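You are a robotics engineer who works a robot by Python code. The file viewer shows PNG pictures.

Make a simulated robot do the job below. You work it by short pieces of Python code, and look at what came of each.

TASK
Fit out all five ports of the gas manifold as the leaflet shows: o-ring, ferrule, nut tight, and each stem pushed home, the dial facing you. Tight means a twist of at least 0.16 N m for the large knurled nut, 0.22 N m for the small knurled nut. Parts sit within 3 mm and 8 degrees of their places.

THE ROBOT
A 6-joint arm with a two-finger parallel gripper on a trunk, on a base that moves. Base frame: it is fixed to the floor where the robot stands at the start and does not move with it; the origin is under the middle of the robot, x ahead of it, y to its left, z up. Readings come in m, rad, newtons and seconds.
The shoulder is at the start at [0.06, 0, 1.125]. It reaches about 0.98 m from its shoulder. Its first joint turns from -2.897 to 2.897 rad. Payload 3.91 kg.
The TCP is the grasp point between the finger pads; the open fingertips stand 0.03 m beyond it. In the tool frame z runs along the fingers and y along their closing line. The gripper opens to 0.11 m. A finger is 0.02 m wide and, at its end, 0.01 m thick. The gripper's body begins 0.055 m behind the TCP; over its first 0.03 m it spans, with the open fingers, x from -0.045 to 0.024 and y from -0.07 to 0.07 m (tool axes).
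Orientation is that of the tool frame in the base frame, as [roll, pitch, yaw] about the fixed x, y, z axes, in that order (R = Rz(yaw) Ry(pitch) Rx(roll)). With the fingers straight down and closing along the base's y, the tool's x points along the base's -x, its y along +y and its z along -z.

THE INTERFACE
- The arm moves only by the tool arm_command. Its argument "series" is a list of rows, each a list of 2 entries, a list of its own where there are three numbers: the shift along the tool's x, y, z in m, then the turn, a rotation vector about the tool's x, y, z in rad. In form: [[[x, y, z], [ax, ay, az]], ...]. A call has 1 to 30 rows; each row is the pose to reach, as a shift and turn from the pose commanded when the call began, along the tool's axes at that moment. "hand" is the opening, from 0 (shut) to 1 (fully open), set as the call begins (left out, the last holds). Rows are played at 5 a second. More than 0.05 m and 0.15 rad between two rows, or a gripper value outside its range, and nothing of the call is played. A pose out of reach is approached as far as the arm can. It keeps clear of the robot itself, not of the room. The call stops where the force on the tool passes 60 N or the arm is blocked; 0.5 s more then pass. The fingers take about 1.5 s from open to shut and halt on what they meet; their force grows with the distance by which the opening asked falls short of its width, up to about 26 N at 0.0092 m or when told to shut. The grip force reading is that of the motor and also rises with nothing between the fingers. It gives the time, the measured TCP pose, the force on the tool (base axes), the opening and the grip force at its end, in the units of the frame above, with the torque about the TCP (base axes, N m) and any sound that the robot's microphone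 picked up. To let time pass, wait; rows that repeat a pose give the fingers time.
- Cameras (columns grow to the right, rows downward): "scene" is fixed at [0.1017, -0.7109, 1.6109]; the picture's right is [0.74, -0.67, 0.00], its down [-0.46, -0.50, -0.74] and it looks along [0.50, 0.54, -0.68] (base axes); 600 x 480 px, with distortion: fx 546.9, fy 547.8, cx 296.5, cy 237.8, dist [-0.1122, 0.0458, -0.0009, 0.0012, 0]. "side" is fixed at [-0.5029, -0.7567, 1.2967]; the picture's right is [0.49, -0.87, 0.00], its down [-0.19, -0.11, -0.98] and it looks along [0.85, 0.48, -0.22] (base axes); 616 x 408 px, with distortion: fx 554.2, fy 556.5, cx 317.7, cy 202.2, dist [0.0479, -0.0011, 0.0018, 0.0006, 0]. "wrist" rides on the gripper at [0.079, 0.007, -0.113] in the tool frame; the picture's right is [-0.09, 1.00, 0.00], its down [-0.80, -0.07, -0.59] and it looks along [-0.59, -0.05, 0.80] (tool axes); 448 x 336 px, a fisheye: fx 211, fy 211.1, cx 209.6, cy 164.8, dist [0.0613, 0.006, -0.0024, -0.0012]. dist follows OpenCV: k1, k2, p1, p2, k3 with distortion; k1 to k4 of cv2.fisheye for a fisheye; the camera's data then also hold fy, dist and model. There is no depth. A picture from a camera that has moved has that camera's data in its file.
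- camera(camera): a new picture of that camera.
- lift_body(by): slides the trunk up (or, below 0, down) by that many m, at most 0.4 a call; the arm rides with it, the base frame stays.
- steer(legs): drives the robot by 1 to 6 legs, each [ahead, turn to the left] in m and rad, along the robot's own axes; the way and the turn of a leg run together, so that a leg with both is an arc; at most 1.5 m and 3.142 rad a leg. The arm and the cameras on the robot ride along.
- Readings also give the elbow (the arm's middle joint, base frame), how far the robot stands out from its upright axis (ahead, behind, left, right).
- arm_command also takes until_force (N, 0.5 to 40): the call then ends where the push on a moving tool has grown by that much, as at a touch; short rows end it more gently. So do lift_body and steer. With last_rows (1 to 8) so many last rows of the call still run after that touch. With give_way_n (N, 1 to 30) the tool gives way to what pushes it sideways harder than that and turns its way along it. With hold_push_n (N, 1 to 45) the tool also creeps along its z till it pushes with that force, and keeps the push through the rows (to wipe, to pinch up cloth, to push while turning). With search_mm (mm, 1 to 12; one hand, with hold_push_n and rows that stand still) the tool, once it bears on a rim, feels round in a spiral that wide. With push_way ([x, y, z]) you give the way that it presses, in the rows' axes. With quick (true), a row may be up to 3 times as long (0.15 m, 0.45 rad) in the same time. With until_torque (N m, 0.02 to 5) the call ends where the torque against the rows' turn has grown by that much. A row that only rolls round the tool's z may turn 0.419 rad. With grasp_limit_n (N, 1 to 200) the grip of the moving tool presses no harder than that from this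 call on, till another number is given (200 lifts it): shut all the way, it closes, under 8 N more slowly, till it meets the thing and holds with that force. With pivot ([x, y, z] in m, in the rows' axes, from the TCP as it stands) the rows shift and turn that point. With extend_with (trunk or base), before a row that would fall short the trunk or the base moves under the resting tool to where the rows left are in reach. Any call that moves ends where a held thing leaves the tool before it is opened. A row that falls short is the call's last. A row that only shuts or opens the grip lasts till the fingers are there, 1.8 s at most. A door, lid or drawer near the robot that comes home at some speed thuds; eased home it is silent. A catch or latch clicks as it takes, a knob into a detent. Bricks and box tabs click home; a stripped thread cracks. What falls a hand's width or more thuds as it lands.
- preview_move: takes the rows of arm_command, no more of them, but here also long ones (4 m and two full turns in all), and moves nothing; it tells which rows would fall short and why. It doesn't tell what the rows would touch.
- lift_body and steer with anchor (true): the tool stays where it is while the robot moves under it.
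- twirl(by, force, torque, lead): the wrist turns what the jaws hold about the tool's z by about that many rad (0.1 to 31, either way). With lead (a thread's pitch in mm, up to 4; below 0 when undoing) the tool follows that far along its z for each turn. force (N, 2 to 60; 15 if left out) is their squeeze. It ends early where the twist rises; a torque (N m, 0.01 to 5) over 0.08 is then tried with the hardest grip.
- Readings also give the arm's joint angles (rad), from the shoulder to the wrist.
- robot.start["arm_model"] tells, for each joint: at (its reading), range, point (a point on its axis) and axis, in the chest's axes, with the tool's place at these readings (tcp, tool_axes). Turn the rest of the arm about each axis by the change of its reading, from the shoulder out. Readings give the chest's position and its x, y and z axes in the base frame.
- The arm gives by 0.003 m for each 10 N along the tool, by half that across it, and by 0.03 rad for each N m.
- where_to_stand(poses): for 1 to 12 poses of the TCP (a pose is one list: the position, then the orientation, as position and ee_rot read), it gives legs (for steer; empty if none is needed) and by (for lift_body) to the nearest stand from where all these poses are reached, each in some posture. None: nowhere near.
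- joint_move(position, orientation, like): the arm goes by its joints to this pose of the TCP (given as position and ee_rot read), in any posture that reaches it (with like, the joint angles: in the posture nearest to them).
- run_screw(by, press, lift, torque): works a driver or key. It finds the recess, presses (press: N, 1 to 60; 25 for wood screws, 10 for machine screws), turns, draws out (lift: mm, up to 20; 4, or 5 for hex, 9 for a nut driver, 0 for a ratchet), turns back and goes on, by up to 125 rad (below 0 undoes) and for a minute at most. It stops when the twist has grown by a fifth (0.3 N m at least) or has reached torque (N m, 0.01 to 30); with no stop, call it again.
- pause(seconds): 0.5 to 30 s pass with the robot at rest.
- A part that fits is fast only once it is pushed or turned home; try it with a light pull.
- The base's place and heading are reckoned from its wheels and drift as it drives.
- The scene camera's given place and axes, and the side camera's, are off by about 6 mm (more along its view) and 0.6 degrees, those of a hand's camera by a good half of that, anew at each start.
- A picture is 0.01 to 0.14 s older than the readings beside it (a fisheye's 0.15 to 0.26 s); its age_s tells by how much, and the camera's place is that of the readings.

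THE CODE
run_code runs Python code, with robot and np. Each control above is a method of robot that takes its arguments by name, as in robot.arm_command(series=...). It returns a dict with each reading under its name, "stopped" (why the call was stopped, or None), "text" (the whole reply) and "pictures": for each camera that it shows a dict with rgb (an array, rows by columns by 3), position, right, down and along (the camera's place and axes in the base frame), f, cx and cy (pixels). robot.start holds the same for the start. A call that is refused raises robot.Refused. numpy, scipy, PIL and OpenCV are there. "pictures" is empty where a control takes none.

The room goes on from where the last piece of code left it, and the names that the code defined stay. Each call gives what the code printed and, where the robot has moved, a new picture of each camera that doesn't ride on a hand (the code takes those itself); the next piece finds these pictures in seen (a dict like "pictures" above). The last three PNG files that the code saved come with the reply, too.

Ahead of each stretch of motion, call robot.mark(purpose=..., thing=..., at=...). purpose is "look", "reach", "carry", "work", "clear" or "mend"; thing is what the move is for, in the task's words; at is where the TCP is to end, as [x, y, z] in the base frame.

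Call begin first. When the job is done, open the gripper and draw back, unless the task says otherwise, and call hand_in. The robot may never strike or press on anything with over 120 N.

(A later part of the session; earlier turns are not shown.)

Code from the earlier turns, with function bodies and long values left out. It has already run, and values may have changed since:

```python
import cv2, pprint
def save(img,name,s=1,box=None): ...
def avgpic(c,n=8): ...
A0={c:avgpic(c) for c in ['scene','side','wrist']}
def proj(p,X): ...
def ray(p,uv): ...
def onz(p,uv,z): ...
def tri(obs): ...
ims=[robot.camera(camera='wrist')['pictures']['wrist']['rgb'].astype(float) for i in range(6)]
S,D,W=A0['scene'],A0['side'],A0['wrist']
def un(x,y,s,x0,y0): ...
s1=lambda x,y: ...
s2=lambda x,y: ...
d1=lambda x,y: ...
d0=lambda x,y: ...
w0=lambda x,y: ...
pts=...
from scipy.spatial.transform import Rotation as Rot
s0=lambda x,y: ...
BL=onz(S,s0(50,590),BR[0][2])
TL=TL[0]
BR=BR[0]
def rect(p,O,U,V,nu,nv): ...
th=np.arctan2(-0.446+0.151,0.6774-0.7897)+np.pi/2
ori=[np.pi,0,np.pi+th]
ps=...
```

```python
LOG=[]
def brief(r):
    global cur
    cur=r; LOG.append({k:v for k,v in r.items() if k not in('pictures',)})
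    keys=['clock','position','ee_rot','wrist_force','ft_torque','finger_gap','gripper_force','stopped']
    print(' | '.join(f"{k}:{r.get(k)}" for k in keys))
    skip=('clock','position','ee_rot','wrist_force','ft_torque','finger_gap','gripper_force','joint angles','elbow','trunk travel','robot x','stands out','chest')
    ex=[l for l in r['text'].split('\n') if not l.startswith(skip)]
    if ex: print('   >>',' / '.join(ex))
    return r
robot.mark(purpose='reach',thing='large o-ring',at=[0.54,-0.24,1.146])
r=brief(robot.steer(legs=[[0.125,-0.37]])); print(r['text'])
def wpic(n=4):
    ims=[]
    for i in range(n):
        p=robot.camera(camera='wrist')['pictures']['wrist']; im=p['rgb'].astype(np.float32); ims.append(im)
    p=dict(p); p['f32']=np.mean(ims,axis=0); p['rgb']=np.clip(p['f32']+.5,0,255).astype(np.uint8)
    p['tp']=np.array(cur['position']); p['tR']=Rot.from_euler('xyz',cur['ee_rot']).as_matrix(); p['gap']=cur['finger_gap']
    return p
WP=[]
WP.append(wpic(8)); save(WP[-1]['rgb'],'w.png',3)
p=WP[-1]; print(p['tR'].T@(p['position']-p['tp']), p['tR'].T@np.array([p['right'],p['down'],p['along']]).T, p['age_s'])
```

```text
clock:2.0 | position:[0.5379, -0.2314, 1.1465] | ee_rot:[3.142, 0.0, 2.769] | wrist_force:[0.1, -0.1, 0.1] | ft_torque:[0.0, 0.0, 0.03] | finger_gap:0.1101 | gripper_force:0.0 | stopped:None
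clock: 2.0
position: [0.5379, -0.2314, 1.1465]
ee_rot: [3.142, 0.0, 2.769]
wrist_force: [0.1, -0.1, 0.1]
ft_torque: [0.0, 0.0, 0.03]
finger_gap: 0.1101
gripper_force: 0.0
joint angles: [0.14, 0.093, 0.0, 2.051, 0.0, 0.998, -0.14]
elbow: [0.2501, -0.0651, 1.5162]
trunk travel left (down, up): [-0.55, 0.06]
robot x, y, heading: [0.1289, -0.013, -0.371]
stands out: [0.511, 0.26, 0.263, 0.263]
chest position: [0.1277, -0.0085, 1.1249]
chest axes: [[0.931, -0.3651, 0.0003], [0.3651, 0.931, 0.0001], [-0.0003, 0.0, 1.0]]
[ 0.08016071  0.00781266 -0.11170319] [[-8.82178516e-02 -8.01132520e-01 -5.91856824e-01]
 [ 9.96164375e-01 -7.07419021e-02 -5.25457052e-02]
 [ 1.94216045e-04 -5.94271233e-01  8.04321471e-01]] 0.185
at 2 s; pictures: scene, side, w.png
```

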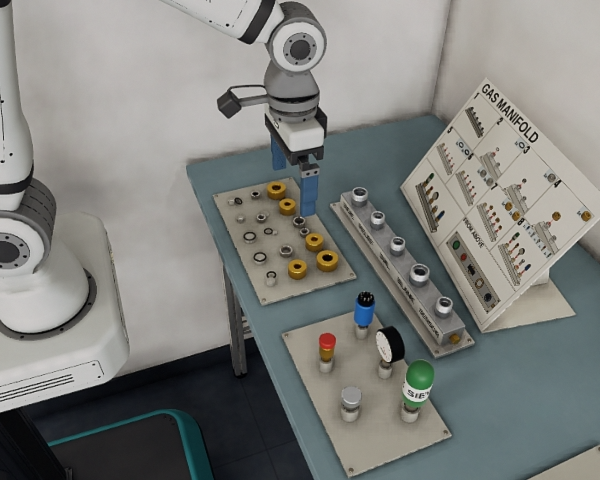

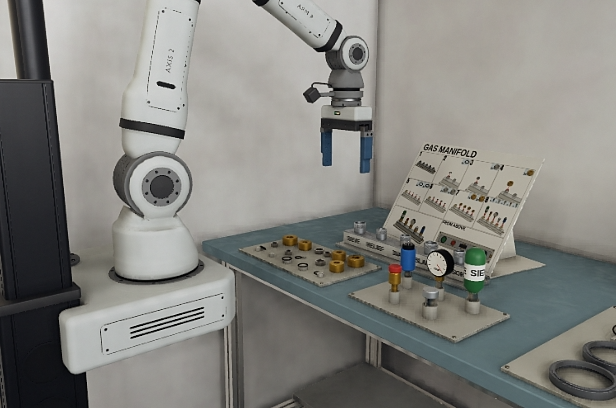

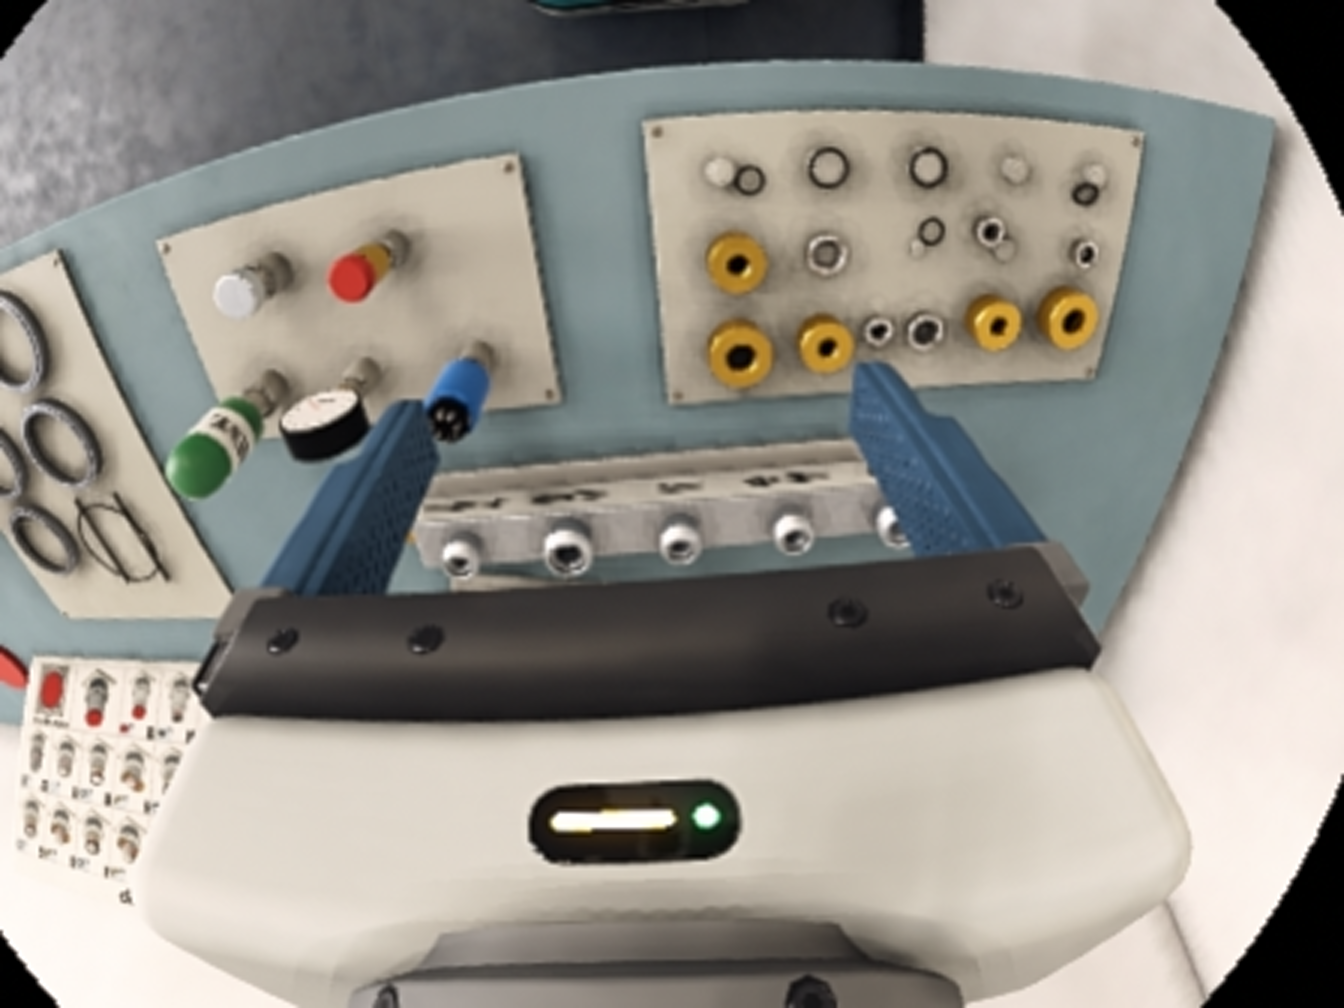

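```python
for i in range(3):
    r=robot.camera(camera='wrist'); p=r['pictures']['wrist']
    print(r.keys() if i==0 else '', r['text'] if i==0 else '', p['position'],p['right'],p['down'],p['along'])
print(W['position'],W['right'])
print(robot.preview_move(series=[[[0,0,0.01],[0,0,0]]])['text'])
```

```text
dict_keys(['stopped', 'text', 'taken', 'pictures']) taken [ 0.4661 -0.1949  1.2582] [ 4.448e-01  8.957e-01 -6.000e-04] [ 0.7205 -0.3573  0.5943] [ 0.532  -0.2647 -0.8043]
  [ 0.4661 -0.1949  1.2582] [ 4.448e-01  8.957e-01 -6.000e-04] [ 0.7205 -0.3573  0.5943] [ 0.532  -0.2647 -0.8043]
  [ 0.4661 -0.1949  1.2582] [ 4.448e-01  8.957e-01 -6.000e-04] [ 0.7205 -0.3573  0.5943] [ 0.532  -0.2647 -0.8043]
[ 0.3846 -0.0499  1.2585] [0.0868 0.9962 0.    ]
every row is in reach
at 2 s; pictures: scene, side
```

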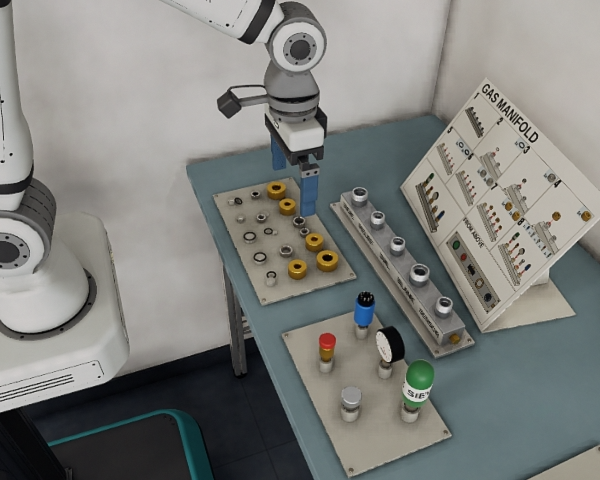

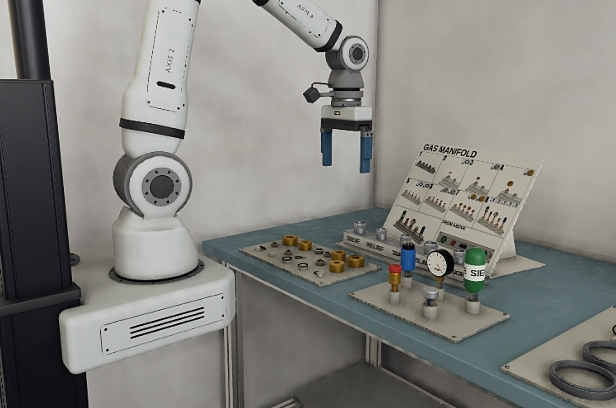

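```python
from scipy.spatial.transform import Slerp
YAW0=2.769
def RY(d=0.): return Rot.from_euler('xyz',[np.pi,0,YAW0+d]).as_matrix()
NV=-RY()[:,0]; LV=RY()[:,1]; UP=np.array([0,0,1.])
TF=np.array([NV,LV,UP])   # base -> bench frame (n,l,z)
def B(n,l,z): return TF.T@np.array([n,l,z])
cp=np.array(cur['position']); cR=RY()
def mR(r): return Rot.from_euler('xyz',r['ee_rot']).as_matrix()
def rows_for(poses):
    return [[(cR.T@(p-cp)).tolist(),Rot.from_matrix(cR.T@R).as_rotvec().tolist()] for p,R in poses]
def path(wps,step=0.04,rstep=0.13,rad=0.025,slow_end=True):
    # wps: list of (p,R); corners rounded, orientation spread along the segments
    Ps=[cp]+[np.array(w[0],float) for w in wps]; Rs=[cR]+[w[1] for w in wps]
    dense=[];par=[]
    for i in range(len(Ps)-1):
        for t in np.linspace(0,1,200,endpoint=False): dense.append(Ps[i]+(Ps[i+1]-Ps[i])*t);par.append(i+t)
    dense.append(Ps[-1]);par.append(len(Ps)-1);dense=np.array(dense);par=np.array(par)
    for i in range(1,len(Ps)-1):
        l0=np.linalg.norm(Ps[i]-Ps[i-1]);l1=np.linalg.norm(Ps[i+1]-Ps[i])
        if min(l0,l1)<1e-6: continue
        r_=min(rad,l0*.5,l1*.5);a=Ps[i]+(Ps[i-1]-Ps[i])*r_/l0;b=Ps[i]+(Ps[i+1]-Ps[i])*r_/l1
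        idx=np.where((par>=i-r_/l0)&(par<=i+r_/l1))[0]
        if len(idx)<2: continue
        t=np.where(par[idx]<i,.5-.5*(i-par[idx])/(r_/l0),.5+.5*(par[idx]-i)/(r_/l1))[:,None]
        dense[idx]=(1-t)**2*a+2*t*(1-t)*Ps[i]+t*t*b
    sl=Slerp(np.arange(len(Ps)),Rot.from_matrix(Rs));RR=sl(par)
    ds=np.linalg.norm(np.diff(dense,axis=0),axis=1);dr=(RR[:-1].inv()*RR[1:]).magnitude()
    c=np.r_[0,np.cumsum(np.maximum(ds/step,dr/rstep)+1e-9)];T=c[-1]
    if slow_end and T>1.5:
        n=int(np.ceil(T+1.2));w=np.ones(n);w[0]=.55;w[-1]=.3
        if n>3:w[-2]=.75
        while w.sum()<T: n+=1;w=np.r_[w[0],1,w[1:]]
        s=np.cumsum(w)/w.sum()*T
    else:
        n=max(1,int(np.ceil(T-1e-5)));s=np.arange(1,n+1)/n*T
    out=[]
    for si in s:
        out.append((np.array([np.interp(si,c,dense[:,k]) for k in range(3)]),sl(min(np.interp(si,c,par),len(Ps)-1)).as_matrix()))
    out[-1]=(Ps[-1],Rs[-1]);return out
def play(poses,gap=None,**kw):
    global cp,cR
    if gap is not None: kw['hand']=float(np.clip(gap/0.11,0,1))
    r=brief(robot.arm_command(series=rows_for(poses),**kw))
    if r['stopped'] is None and not any(k in kw for k in('hold_push_n','give_way_n')): cp,cR=poses[-1][0].copy(),poses[-1][1].copy()
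    else: print('   (cmd pose now unknown: resync)'); cp=np.array(r['position']); cR=poses[-1][1].copy()
    LOG[-1]['cp']=cp.copy();LOG[-1]['cR']=cR.copy()
    print('   bench cmd',np.round(TF@cp*1000,1),'meas-cmd',np.round(TF@(np.array(r['position'])-cp)*1000,1),'rot',np.round(Rot.from_matrix(cR.T@mR(r)).as_rotvec()*1000,1))
    return r
def go(wps,gap=None,step=0.04,rad=0.025,hold=0,**kw):
    ps=path(wps,step=step,rad=rad); ps+= [ps[-1]]*hold
    return play(ps,gap,**kw)
def look(n=6,name='w.png',s=3):
    p=wpic(n);p['cp']=cp.copy();p['cR']=cR.copy();WP.append(p)
    C=np.array([p['right'],p['down'],p['along']]).T
    print('pic',len(WP)-1,'cam in cmd tool',np.round(cR.T@(p['position']-cp)*1000,1),'in meas tool',np.round(p['tR'].T@(p['position']-p['tp'])*1000,1),np.round(Rot.from_matrix(cR.T@C).as_rotvec(),4))
    if name: save(p['rgb'],name,s)
    return p
WP[0]['cp']=cp.copy();WP[0]['cR']=cR.copy()
for k,uv in {'L1':(928,167),'L2':(828,167)}.items(): print(k,TF@onz(WP[0],w0(*uv),0.874))
L1=onz(WP[0],w0(928,167),0.874)
robot.mark(purpose='reach',thing='large o-ring',at=(L1+[0,0,0.03]).tolist())
go([(L1+[0,0,0.15]-0.015*LV,RY())],gap=0.045)
look(name='w.png')
go([(L1+[0,0,0.065],RY())])
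look(name='w2.png')
```

```text
L1 [0.55795846 0.16413389 0.874     ]
L2 [0.55891356 0.10018146 0.874     ]
clock:3.9 | position:[0.5732, -0.0622, 1.0237] | ee_rot:[3.141, 0.0, 2.768] | wrist_force:[-0.6, 0.2, 0.6] | ft_torque:[0.01, 0.01, 0.05] | finger_gap:0.0449 | gripper_force:0.1 | stopped:None
   >> joints allow a turn about the tool's z of: [2.618, -3.316]
   bench cmd [ 558.   149.1 1024. ] meas-cmd [-1.4  1.6 -0.3] rot [-0.6 -0.   1. ]
pic 1 cam in cmd tool [  80.5    9.7 -111.1] in meas tool [  79.1    8.1 -111.4] [-0.4843 -0.5245  1.602 ]
clock:5.0 | position:[0.5798, -0.0492, 0.9386] | ee_rot:[3.14, -0.001, 2.767] | wrist_force:[0.4, 0.5, 0.4] | ft_torque:[0.03, -0.02, -0.03] | finger_gap:0.0449 | gripper_force:0.0 | stopped:None
   >> joints allow a turn about the tool's z of: [2.618, -3.316]
   bench cmd [558.  164.1 939. ] meas-cmd [-0.   1.1 -0.4] rot [-1.6  1.   2. ]
pic 2 cam in cmd tool [  78.6    7.2 -111.5] in meas tool [  78.7    6.1 -111.8] [-0.4825 -0.526   1.5989]
at 5 s; pictures: scene, side, w.png, w2.png
```

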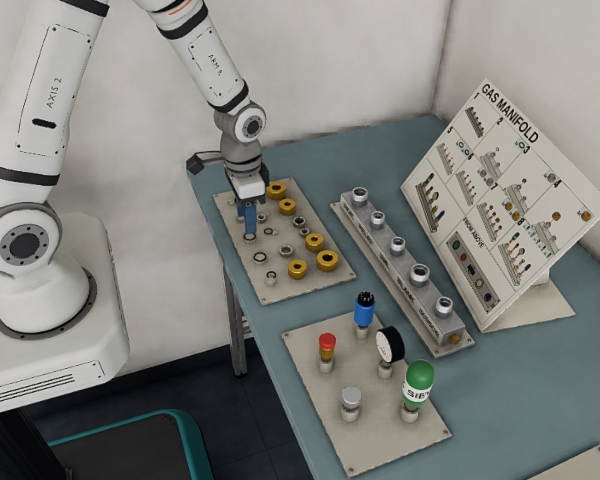

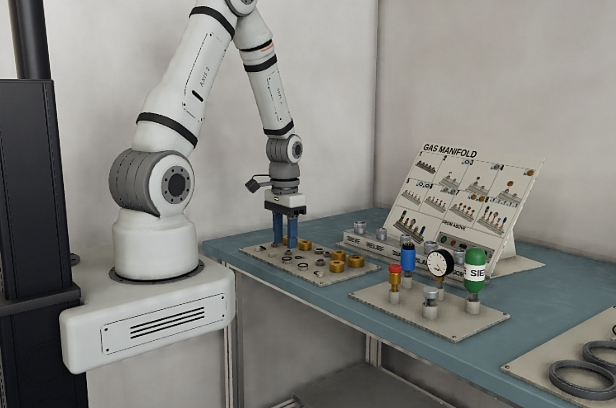

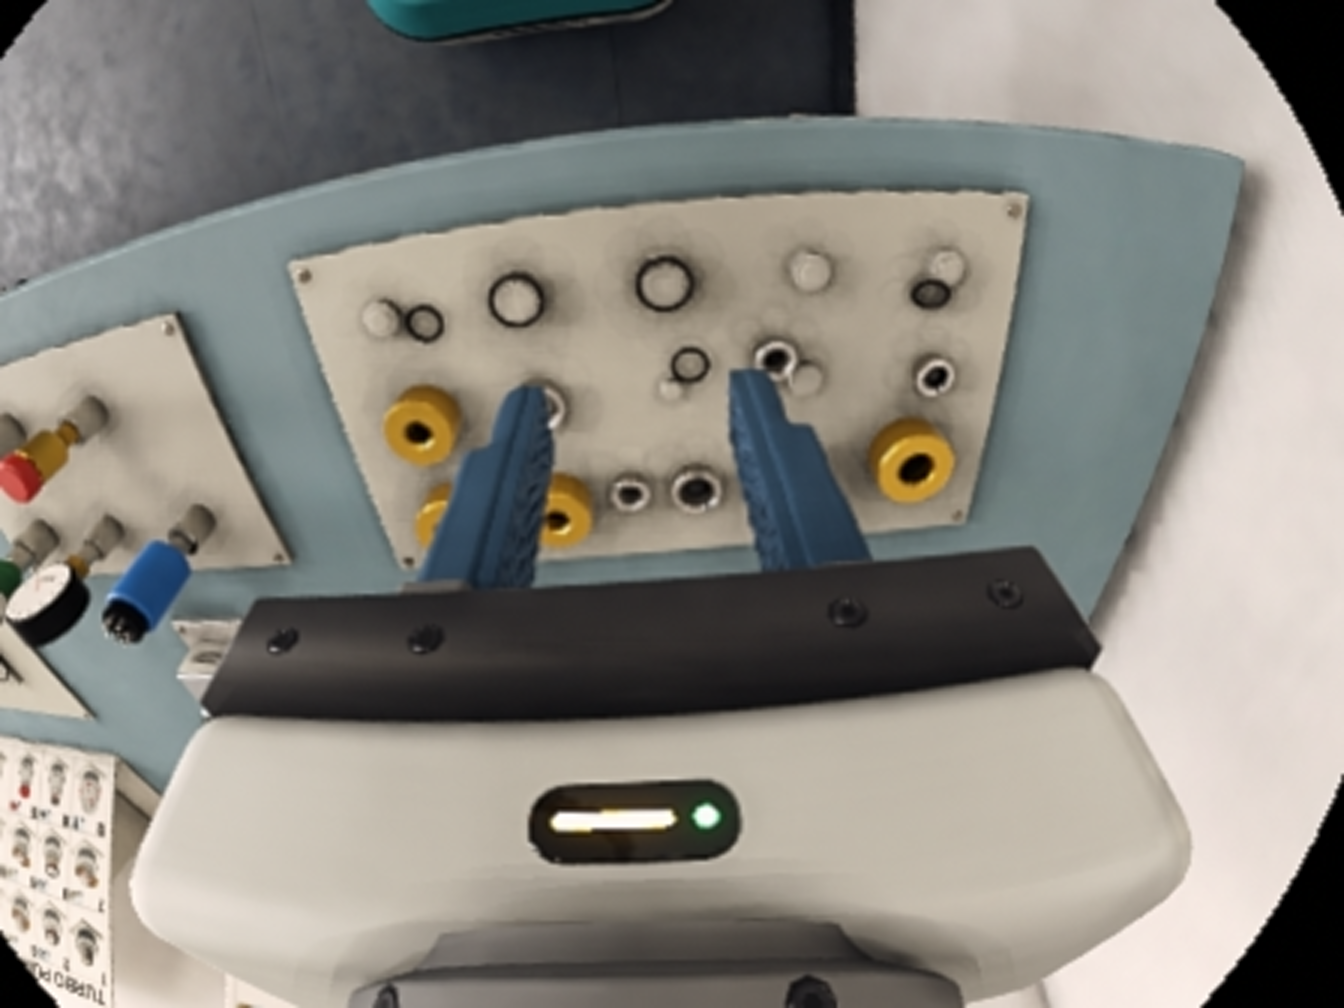

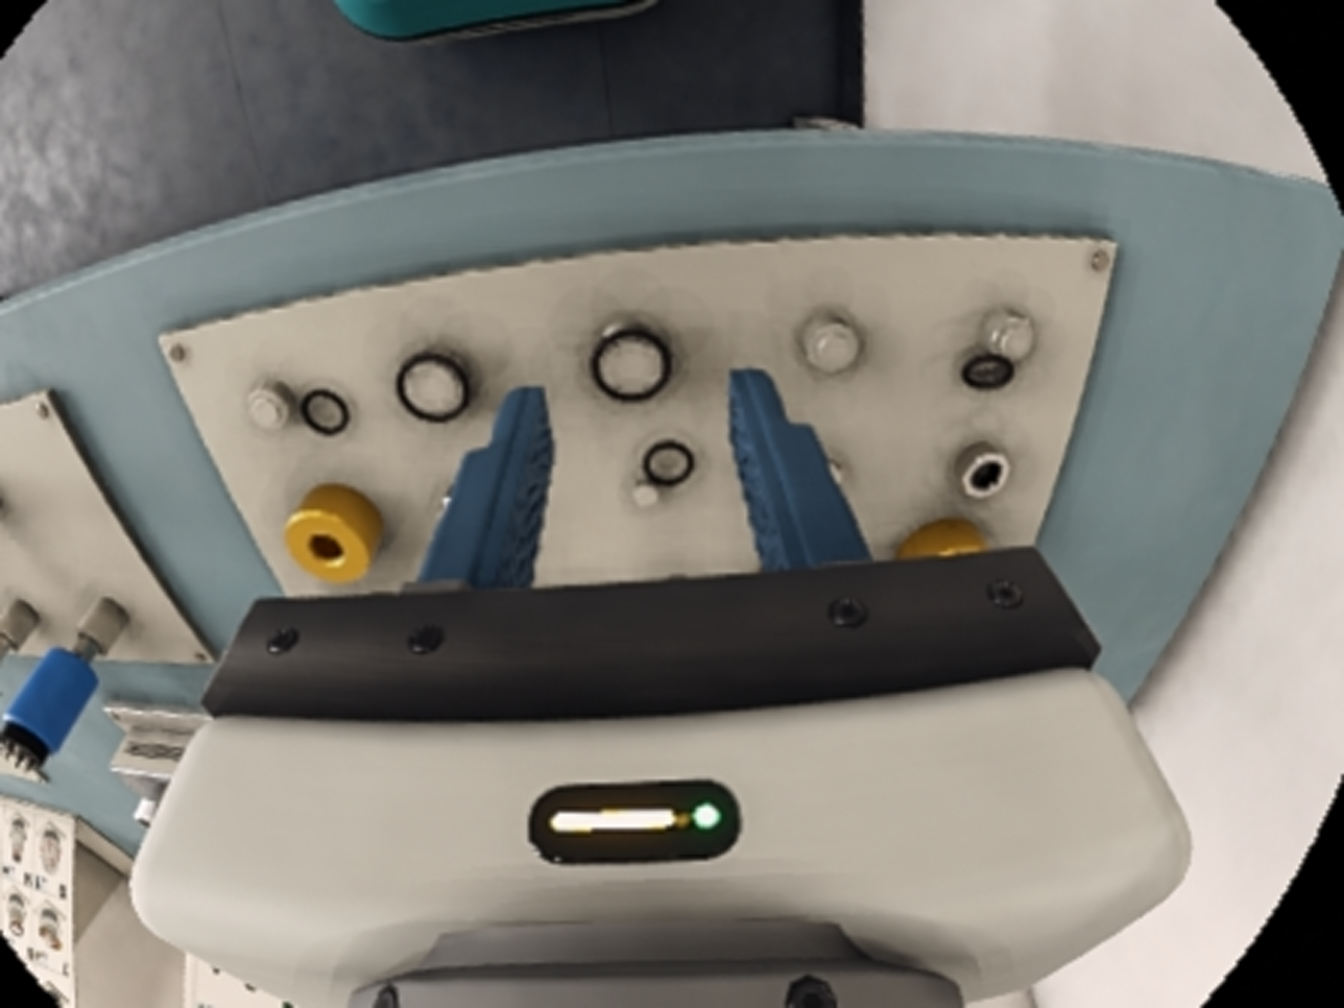

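```python
EXT=np.array([0.079,0.007,-0.112,-0.4835,-0.5252,1.6005])
def cam(p,ext=None,d=None):
    ext=EXT if ext is None else ext
    d=p.get('d',np.zeros(6)) if d is None else d
    tp=p['cp']+TF.T@d[:3]; tR=Rot.from_rotvec(TF.T@d[3:]).as_matrix()@p['cR']
    C=tR@Rot.from_rotvec(ext[3:]).as_matrix()
    q={k:p[k] for k in('f','fy','cx','cy','dist','model','rgb','f32')}
    q.update(position=tp+tR@ext[:3],right=C[:,0],down=C[:,1],along=C[:,2],tp=tp,tR=tR);return q
def toolcam(p,ext=None):
    ext=EXT if ext is None else ext
    C=Rot.from_rotvec(ext[3:]).as_matrix()
    q={k:p[k] for k in('f','fy','cx','cy','dist','model','rgb','f32')}
    q.update(position=ext[:3],right=C[:,0],down=C[:,1],along=C[:,2]);return q
def zoom(q,box,s=10,curves=(),pts=(),gain=1.):
    im=cv2.resize(np.clip(q['rgb'][box[1]:box[3],box[0]:box[2]].astype(np.float32)*gain,0,255).astype(np.uint8),None,fx=s,fy=s,interpolation=cv2.INTER_CUBIC)
    f=lambda X:(proj(q,X)-box[:2]+.5)*s-.5
    for X,c in curves: cv2.polylines(im,[np.round(f(X)*16).astype(np.int32)],False,c,1,cv2.LINE_AA,4)
    for X,c in pts:
        for u in f(X): cv2.circle(im,tuple(np.round(u*16).astype(int)),32,c,-1,cv2.LINE_AA,4)
    return im
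def seg(a,b,n=10): return np.linspace(a,b,n)
def fingers(g):
    out=[]
    for s in(1,-1):
        y0=s*g/2;y1=s*(g/2+.01)
        out.append((np.array([[.01,y0,.03],[.01,y1,.03],[-.01,y1,.03],[-.01,y0,.03],[.01,y0,.03]]),(255,0,0)))
        for x in(.01,-.01): out.append((seg([x,y0,.03],[x,y0,-.03]),(255,255,0)))
    return out
a=zoom(toolcam(WP[2]),np.array([145,110,295,200]),9,fingers(0.045),gain=1.4)
b=zoom(toolcam(WP[0]),np.array([105,110,180,200]),9,fingers(0.11),gain=1.4)
c=zoom(toolcam(WP[0]),np.array([265,110,340,200]),9,fingers(0.11),gain=1.4)
save(np.vstack([a,np.hstack([b,c])]),'f.png')
```

```text
at 5 s; pictures: f.png
```

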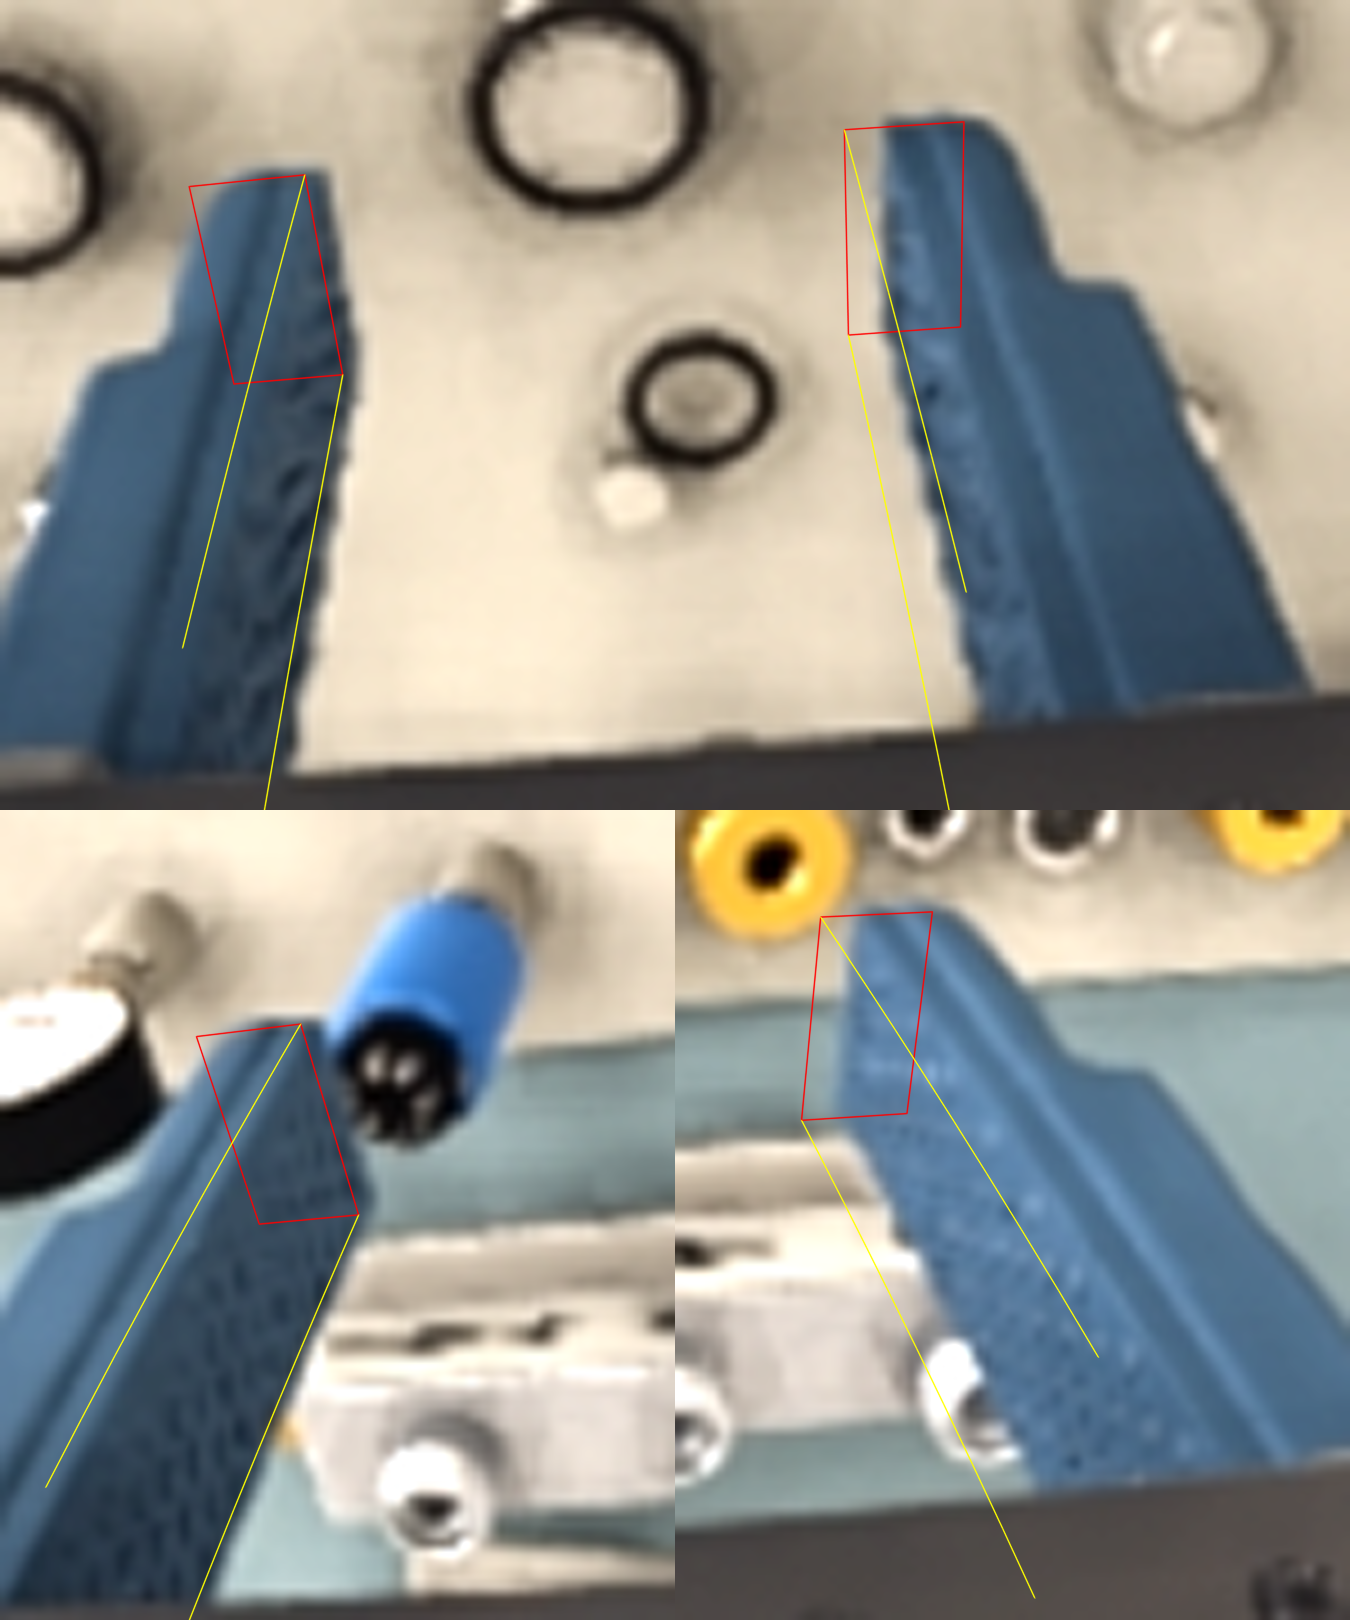

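```python
from scipy.ndimage import map_coordinates,gaussian_filter1d,gaussian_filter
from scipy.optimize import least_squares
from scipy.spatial import ConvexHull
def Bm(v): return (np.asarray(v,float)/1000)@TF          # bench mm -> base m
def mm(X): return np.asarray(X)@TF.T*1000
def circ(c,r,n=72,a0=0,a1=2*np.pi):
    t=np.linspace(a0,a1,n+1); return Bm(np.array(c,float)+np.c_[r*np.cos(t),r*np.sin(t),0*t])
def chan(q,kind):
    f=q['f32'] if 'f32' in q else q['rgb'].astype(np.float32)
    if kind=='gray': return f.mean(2)
    if kind=='yellow': return (f[...,0]-f[...,2])/(f.mean(2)+20)*100
    if kind=='blue': return (f[...,2]-f[...,0])/(f.mean(2)+20)*100
def handmask(p):
    f=p['f32'];b=(f[...,2]-f[...,0])/(f.mean(2)+20)
    m=(b>0.33)&(f.mean(2)<140)
    yy,xx=np.mgrid[:f.shape[0],:f.shape[1]]
    m|=(yy>200-(xx-85)*19/260-2)&(xx>60)&(xx<400)
    return cv2.dilate(m.astype(np.uint8),np.ones((5,5),np.uint8))>0
def probe(I,U,N,mode,rng=2.5):
    s=np.arange(-rng,rng+.01,.1);Q=U[:,None]+s[None,:,None]*N[:,None]
    v=map_coordinates(I,[Q[...,1],Q[...,0]],order=3,mode='nearest')
    if mode=='dark': g=-gaussian_filter1d(v,4,axis=1,mode='nearest');g-=g.min(1,keepdims=True)
    elif mode=='bright': g=gaussian_filter1d(v,4,axis=1,mode='nearest');g-=g.min(1,keepdims=True)
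    else:
        g=gaussian_filter1d(v,4,axis=1,order=1,mode='nearest')*10
        g={'up':g,'down':-g,'any':abs(g)}[mode]
    i=g.argmax(1);ok=(i>1)&(i<len(s)-2);return s[i],g.max(1)*ok
def outline(q,circles,n=80):
    U=np.vstack([proj(q,circ(c,r,120)) for c,r in circles]);h=U[ConvexHull(U).vertices];h=np.vstack([h,h[:1]])
    L=np.r_[0,np.cumsum(np.linalg.norm(np.diff(h,axis=0),axis=1))];t=np.linspace(0,L[-1],n,endpoint=False)
    U=np.c_[np.interp(t,L,h[:,0]),np.interp(t,L,h[:,1])];T=np.roll(U,-1,0)-np.roll(U,1,0);N=np.c_[T[:,1],-T[:,0]];N/=np.linalg.norm(N,axis=1)[:,None]
    N*=np.sign(((U-U.mean(0))*N).sum(1))[:,None];return U,N
def shiftfit(q,U,N,kind,mode,mask=None,rng=(4,2,1.5)):
    I=chan(q,kind);x=np.zeros(3)
    for r_ in rng:
        V=U+x[:2]+x[2]*N;o,w=probe(I,V,N,mode,r_)
        if mask is not None:
            ij=np.clip(np.round(V).astype(int),0,[I.shape[1]-1,I.shape[0]-1]);w=w*~mask[ij[:,1],ij[:,0]]
        ok=w>0.3*np.percentile(w,75)+1e-6
        if ok.sum()<len(U)*.35: return None
        A=np.c_[N,np.ones(len(N))][ok]
        f=least_squares(lambda y:A@y-o[ok],np.zeros(3),loss='cauchy',f_scale=.3);x+=f.x
    return x,np.sqrt(np.median(f.fun**2)),ok.mean()
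def blob(q,c,r=3.):   # dark spot, shift in px
    u=proj(q,Bm(c))[0];I=chan(q,'gray');J=gaussian_filter(I,1.0)-gaussian_filter(I,2.2)
    g=np.arange(-3,3.01,.05);X,Y=np.meshgrid(g,g);v=map_coordinates(J,[u[1]+Y,u[0]+X],order=3);i=v.argmin()
    return u+[X.flat[i],Y.flat[i]]
# first guesses from picture 1
q=cam(WP[1]);g=lambda x,y,z,q=q:mm(onz(q,w0(x,y),z/1000))
LM={'sc1':dict(t='blob',c=g(304,275,864)),'sc2':dict(t='blob',c=g(1014,210,864)),'sc3':dict(t='blob',c=g(958,515,864)),'sc4':dict(t='blob',c=g(408,562,864)),
'sc5':dict(t='blob',c=g(168,328,864)),'sc6':dict(t='blob',c=g(280,557,864)),
'rL1':dict(t='ring',c=g(664,284,874),r=10.7),'rL2':dict(t='ring',c=g(516,299,874),r=10.7),'rS1':dict(t='ring',c=g(424,323,865.5),r=7),'rS2':dict(t='ring',c=g(689,364,865.5),r=7),
'nS3':dict(t='nut',c=g(419,432,883),r=17.5,h=19),'nL1':dict(t='nut',c=g(915,466,883),r=21,h=19)}
q0=cam(WP[0])
LM.update({'nS1':dict(t='nut',c=g(997,326,883,q0),r=17.5,h=19),'nS2':dict(t='nut',c=g(826,347,883,q0),r=17.5,h=19),'nL2':dict(t='nut',c=g(741,356,883,q0),r=21,h=19)})
def measure(i,names,verbose=True):
    p=WP[i];q=cam(p);m=handmask(p);ob=p.setdefault('obs',{})
    for k in names:
        L=LM[k];u=proj(q,Bm(L['c']))[0];ob.pop(k,None)
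        if not(5<u[0]<440 and 5<u[1]<330) or m[int(u[1]),int(u[0])]: continue
        if L['t']=='blob': ob[k]=(blob(q,L['c']),0.3);continue
        if L['t']=='ring': U,N=outline(q,[(L['c'],L['r'])]);res=shiftfit(q,U,N,'gray','dark',m)
        if L['t']=='nut': U,N=outline(q,[(L['c'],L['r']),(L['c']-[0,0,L['h']],L['r'])]);res=shiftfit(q,U,N,'yellow','down',m)
        if res is None or res[2]<.6: continue
        ob[k]=(u+res[0][:2],0.1 if L['t']=='ring' else 0.2)
        sc=np.linalg.norm(Bm(L['c'])-q['position'])/211*1000
        if verbose: print(i,k,np.round(res[0],2),'r',round(L['r']+res[0][2]*sc,2),round(res[1],2),round(res[2],2))
for i in range(3): measure(i,LM)
def show(i,box=(20,20,400,210),s=4,extra=()):
    q=cam(WP[i]);cs=list(extra)
    for k,L in LM.items():
        if L.get('gone'): continue
        if L['t']=='blob': cs.append((circ(L['c'],3),(255,0,0)))
        else: cs.append((circ(L['c'],L['r']),(255,0,0)))
        if L['t']=='nut': cs.append((circ(L['c']-[0,0,L['h']],L['r']),(0,0,255)))
    im=zoom(q,np.array(box),s,cs)
    for k,(u,_) in WP[i].get('obs',{}).items(): cv2.circle(im,tuple(np.round(((u-box[:2]+.5)*s-.5)).astype(int)),2,(0,255,0),-1)
    return im
save(np.vstack([show(i) for i in range(3)]),'f.png')
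```

```text
0 rL1 [ 0.71 -1.11  0.25] r 11.2 0.09 1.0
0 rL2 [ 0.54 -0.76  0.26] r 11.2 0.09 1.0
0 rS1 [ 0.56 -1.28  0.45] r 7.86 0.01 1.0
0 rS2 [ 0.88 -0.97  0.38] r 7.8 0.02 1.0
0 nS3 [ 0.35 -0.3  -0.04] r 17.43 0.2 1.0
0 nL1 [ 1.28  0.33 -0.26] r 20.37 0.16 1.0
0 nS1 [1.13 0.42 0.16] r 17.85 0.2 1.0
0 nS2 [ 0.82  0.8  -0.08] r 17.33 0.27 1.0
0 nL2 [-0.07  0.89 -0.46] r 20.1 0.2 1.0
1 rL1 [0.14 0.11 0.43] r 11.26 0.1 1.0
1 rL2 [0.07 0.59 0.43] r 11.27 0.09 1.0
1 rS1 [0.03 0.11 0.57] r 7.82 0.1 1.0
1 rS2 [0.19 0.34 0.59] r 7.83 0.01 1.0
1 nS3 [-0.42  0.9  -0.58] r 16.65 0.1 1.0
1 nL1 [ 0.29  1.67 -0.52] r 20.16 0.17 1.0
1 nS2 [-0.1   1.79 -0.55] r 16.66 0.09 0.65
2 rL1 [ 0.73 -2.05  0.44] r 11.11 0.1 1.0
2 rL2 [ 0.83 -1.36  0.44] r 11.13 0.09 1.0
2 rS1 [ 0.85 -1.78  0.73] r 7.82 0.1 1.0
2 rS2 [ 0.58 -1.46  0.77] r 7.82 0.09 1.0
2 nS3 [-0.   -0.8  -0.61] r 16.77 0.1 1.0
at 5 s; pictures: none, as the robot has not moved
```

```python
FE=[]   # finger edge observations: (a,b in tool, pixel, outward normal)
def finger_edges(i,g=None):
    p=WP[i];g=p['gap'] if g is None else g;q=toolcam(p);f=p['f32'];I=f[...,0];out=[]
    for s in(1,-1):
        y0=s*g/2
        for name,a,b,o in[('tipin',[.008,y0,.03],[-.006,y0,.03],[0,-s,0]),('far',[-.01,y0,.025],[-.01,y0,-.01],[0,-s,0]),('tip',[.01,y0+s*.001,.03],[.01,y0+s*.006,.03],[1,0,1])]:
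            X=seg(a,b,10);U=proj(q,X);T=np.gradient(U,axis=0);N=np.c_[T[:,1],-T[:,0]];N/=np.linalg.norm(N,axis=1)[:,None]
            N*=np.sign(((proj(q,X+np.array(o)*1e-3)-U)*N).sum(1))[:,None]
            o_,w=probe(I,U,N,'up',3)
            for j in range(10):
                if w[j]>22: out.append((name,X[j],U[j]+o_[j]*N[j],N[j]))
            print(i,s,name,np.round(o_[w>22],1))
    return out
EXT[1]=0.0045
FE=finger_edges(0,.11)+finger_edges(2,.045)+finger_edges(1,.045)
EXT0=np.array([0.079,0.007,-0.112,-0.4835,-0.5252,1.6005]);FB=np.zeros(1)
SAMEZ=[['sc1','sc2','sc3','sc4'],['rL1','rL2'],['rS1','rS2']]
def BA(idx,verbose=True,free_ext=True):
    global EXT,FB
    names=[k for k in LM if sum(k in WP[i].get('obs',{}) for i in idx)>=1]
    fX=np.array([e[1] for e in FE]);fU=np.array([e[2] for e in FE]);fN=np.array([e[3] for e in FE])
    x0=np.r_[EXT*1000,FB,np.concatenate([WP[i].get('d',np.zeros(6))*1000 for i in idx]),np.concatenate([LM[k]['c'] for k in names])]
    n1=7+6*len(idx);c0=x0[n1:].copy();ni={k:j for j,k in enumerate(names)};E=EXT.copy()
    def res(x,parts=False):
        ext=x[:6]/1000;C=x[n1:].reshape(-1,3);R=[(ext-EXT0)/np.array([.0035]*3+[.006]*3),x[6:7]/1.0,(x[n1:]-c0)/20];per=[]
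        if not free_ext: R.append((ext-E)/1e-6)
        R.append((((proj(toolcam(WP[0],ext),fX)-fU)*fN).sum(1)+x[6])/1.0)
        for j,i in enumerate(idx):
            d=x[7+6*j:13+6*j];p=WP[i];R.append((d-p.get('d0',0))/p.get('sig',np.array([.6]*3+[2.]*3)))
            ks=[k for k in p.get('obs',{}) if k in ni]
            if not ks: per.append(({},));continue
            e=proj(cam(p,ext,d/1000),Bm(C[[ni[k] for k in ks]]))-np.array([p['obs'][k][0] for k in ks])
            R.append((e/np.array([p['obs'][k][1] for k in ks])[:,None]).ravel());per.append(({k:np.round(v,2).tolist() for k,v in zip(ks,e)},))
        for gset in SAMEZ:
            z=np.array([C[ni[k],2] for k in gset if k in ni])
            if len(z)>1: R.append((z-z.mean())/.08)
        return per if parts else np.concatenate(R)
    f=least_squares(res,x0,loss='soft_l1',f_scale=2.);x=f.x
    cov=np.linalg.pinv(f.jac.T@f.jac);sd=np.sqrt(np.diag(cov))
    EXT=x[:6]/1000;FB=x[6:7]
    for j,i in enumerate(idx): WP[i]['d']=x[7+6*j:13+6*j]/1000
    for k in names: LM[k]['c']=x[n1:].reshape(-1,3)[ni[k]].copy()
    if verbose:
        print('EXT',np.round(x[:7],2),'sd',np.round(sd[:7],2),'cost',round(f.cost,1),len(f.fun)-len(x))
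        for j,(i,pr) in enumerate(zip(idx,res(x,True))):
            big={k:v for k,v in pr[0].items() if np.hypot(*v)>.4}
            print(' pic',i,'d',np.round(x[7+6*j:13+6*j],2),len(pr[0]),big)
        if verbose>1 or verbose is True:
            for k in names: print(' ',k,np.round(LM[k]['c'],2))
np.set_printoptions(suppress=True,linewidth=170)
for k in('rL1','rL2'):LM[k]['r']=11.15
for k in('rS1','rS2'):LM[k]['r']=7.8
for k in('nS1','nS2','nS3'):LM[k]['r']=16.8
for k in('nL1','nL2'):LM[k]['r']=20.2
BA([0,1,2],False)
for i in range(3): measure(i,LM,False)
BA([0,1,2])
save(np.vstack([show(i) for i in range(3)]),'f2.png')
```

```text
0 1 tipin [-0.6 -0.3 -0.4 -0.6]
0 1 far [-1.2 -1.6 -1.5 -1.  -0.5 -1.7 -1.3 -1.6  2. ]
0 1 tip [0.7 0.7 0.7 0.6 0.5 0.4 0.5 0.7 1. ]
0 -1 tipin [-1.   2.5  2.5 -0.9 -0.3 -0.7]
0 -1 far [-1.3 -1.5 -1.5 -1.6 -1.7 -1.4 -1.5 -1.8 -1.5 -1.7]
0 -1 tip [0.4 0.5 0.6 0.7 0.7 0.8 0.9 1.  1.  1. ]
2 1 tipin [-1.3 -1.  -0.7 -0.8 -0.8 -0.6 -0.8 -0.7 -0.6 -0.8]
2 1 far [-1.2 -0.7 -1.3 -1.1 -1.1 -1.  -1.4 -0.8 -1.1 -1.4]
2 1 tip [0.9 0.9 0.9 0.8 0.7 0.7 0.8 0.8 0.8 0.8]
2 -1 tipin [-0.7 -0.9 -0.9 -0.7 -0.9 -1.1 -0.9 -0.8 -1.  -0.9]
2 -1 far [-1.  -1.3 -0.9 -1.4 -1.  -1.4 -1.1 -1.4 -1.7 -1.6]
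2 -1 tip [0.4 0.4 0.5 0.6 0.6 0.7 0.8 0.8 0.9 0.9]
1 1 tipin [-1.  -0.9 -0.7 -0.8 -0.8 -0.7 -0.8 -0.7 -0.6 -0.8]
1 1 far [-1.1 -0.8 -1.2 -0.9 -0.9 -1.  -1.5 -0.8 -1.1 -1.4]
1 1 tip [0.6 0.7 0.8 0.8 0.8 0.7 0.7 0.8 0.8 0.7]
1 -1 tipin [-0.5  1.6  2.3  2.4  1.1 -1.1 -1.5 -0.9 -1.  -0.9]
1 -1 far [-0.9 -1.3 -0.9 -1.4 -1.  -1.5 -1.5 -1.7 -1.6]
1 -1 tip [0.5 0.5 0.9 1.3 1.9 1.7]
EXT [  78.65    5.   -113.42 -482.82 -529.65 1599.51   -0.95] sd [0.6  0.45 1.05 3.57 3.28 2.28 0.21] cost 63.9 243
 pic 0 d [ 0.71 -0.39 -0.22 -1.82 -0.58 -2.83] 15 {'sc3': [-1.72, -0.28], 'sc6': [-0.38, -1.86]}
 pic 1 d [-1.18  0.45 -0.45  1.58 -0.12  0.54] 13 {'sc2': [-0.35, 0.2], 'sc3': [0.51, 0.21], 'sc6': [0.38, 0.92]}
 pic 2 d [ 0.24 -0.05  0.76  0.46  0.4   0.81] 8 {'sc2': [0.35, -0.21]}
  sc1 [539.56  -2.31 864.09]
  sc2 [536.1  324.52 864.09]
  sc3 [712.64 329.88 864.1 ]
  sc4 [716.32  -1.17 864.1 ]
  sc5 [550.77 -92.59 864.61]
  sc6 [709.88 -95.13 847.2 ]
  rL1 [563.12 161.82 872.87]
  rL2 [564.03  97.17 872.92]
  rS1 [571.6   50.39 865.09]
  rS2 [605.99 171.2  865.07]
  nS3 [620.23  39.45 883.6 ]
  nL1 [664.3  285.63 882.76]
  nS1 [667.14 223.29 883.59]
  nS2 [679.12  98.57 883.7 ]
  nL2 [682.09  40.18 884.27]
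at 5 s; pictures: none, as the robot has not moved
```

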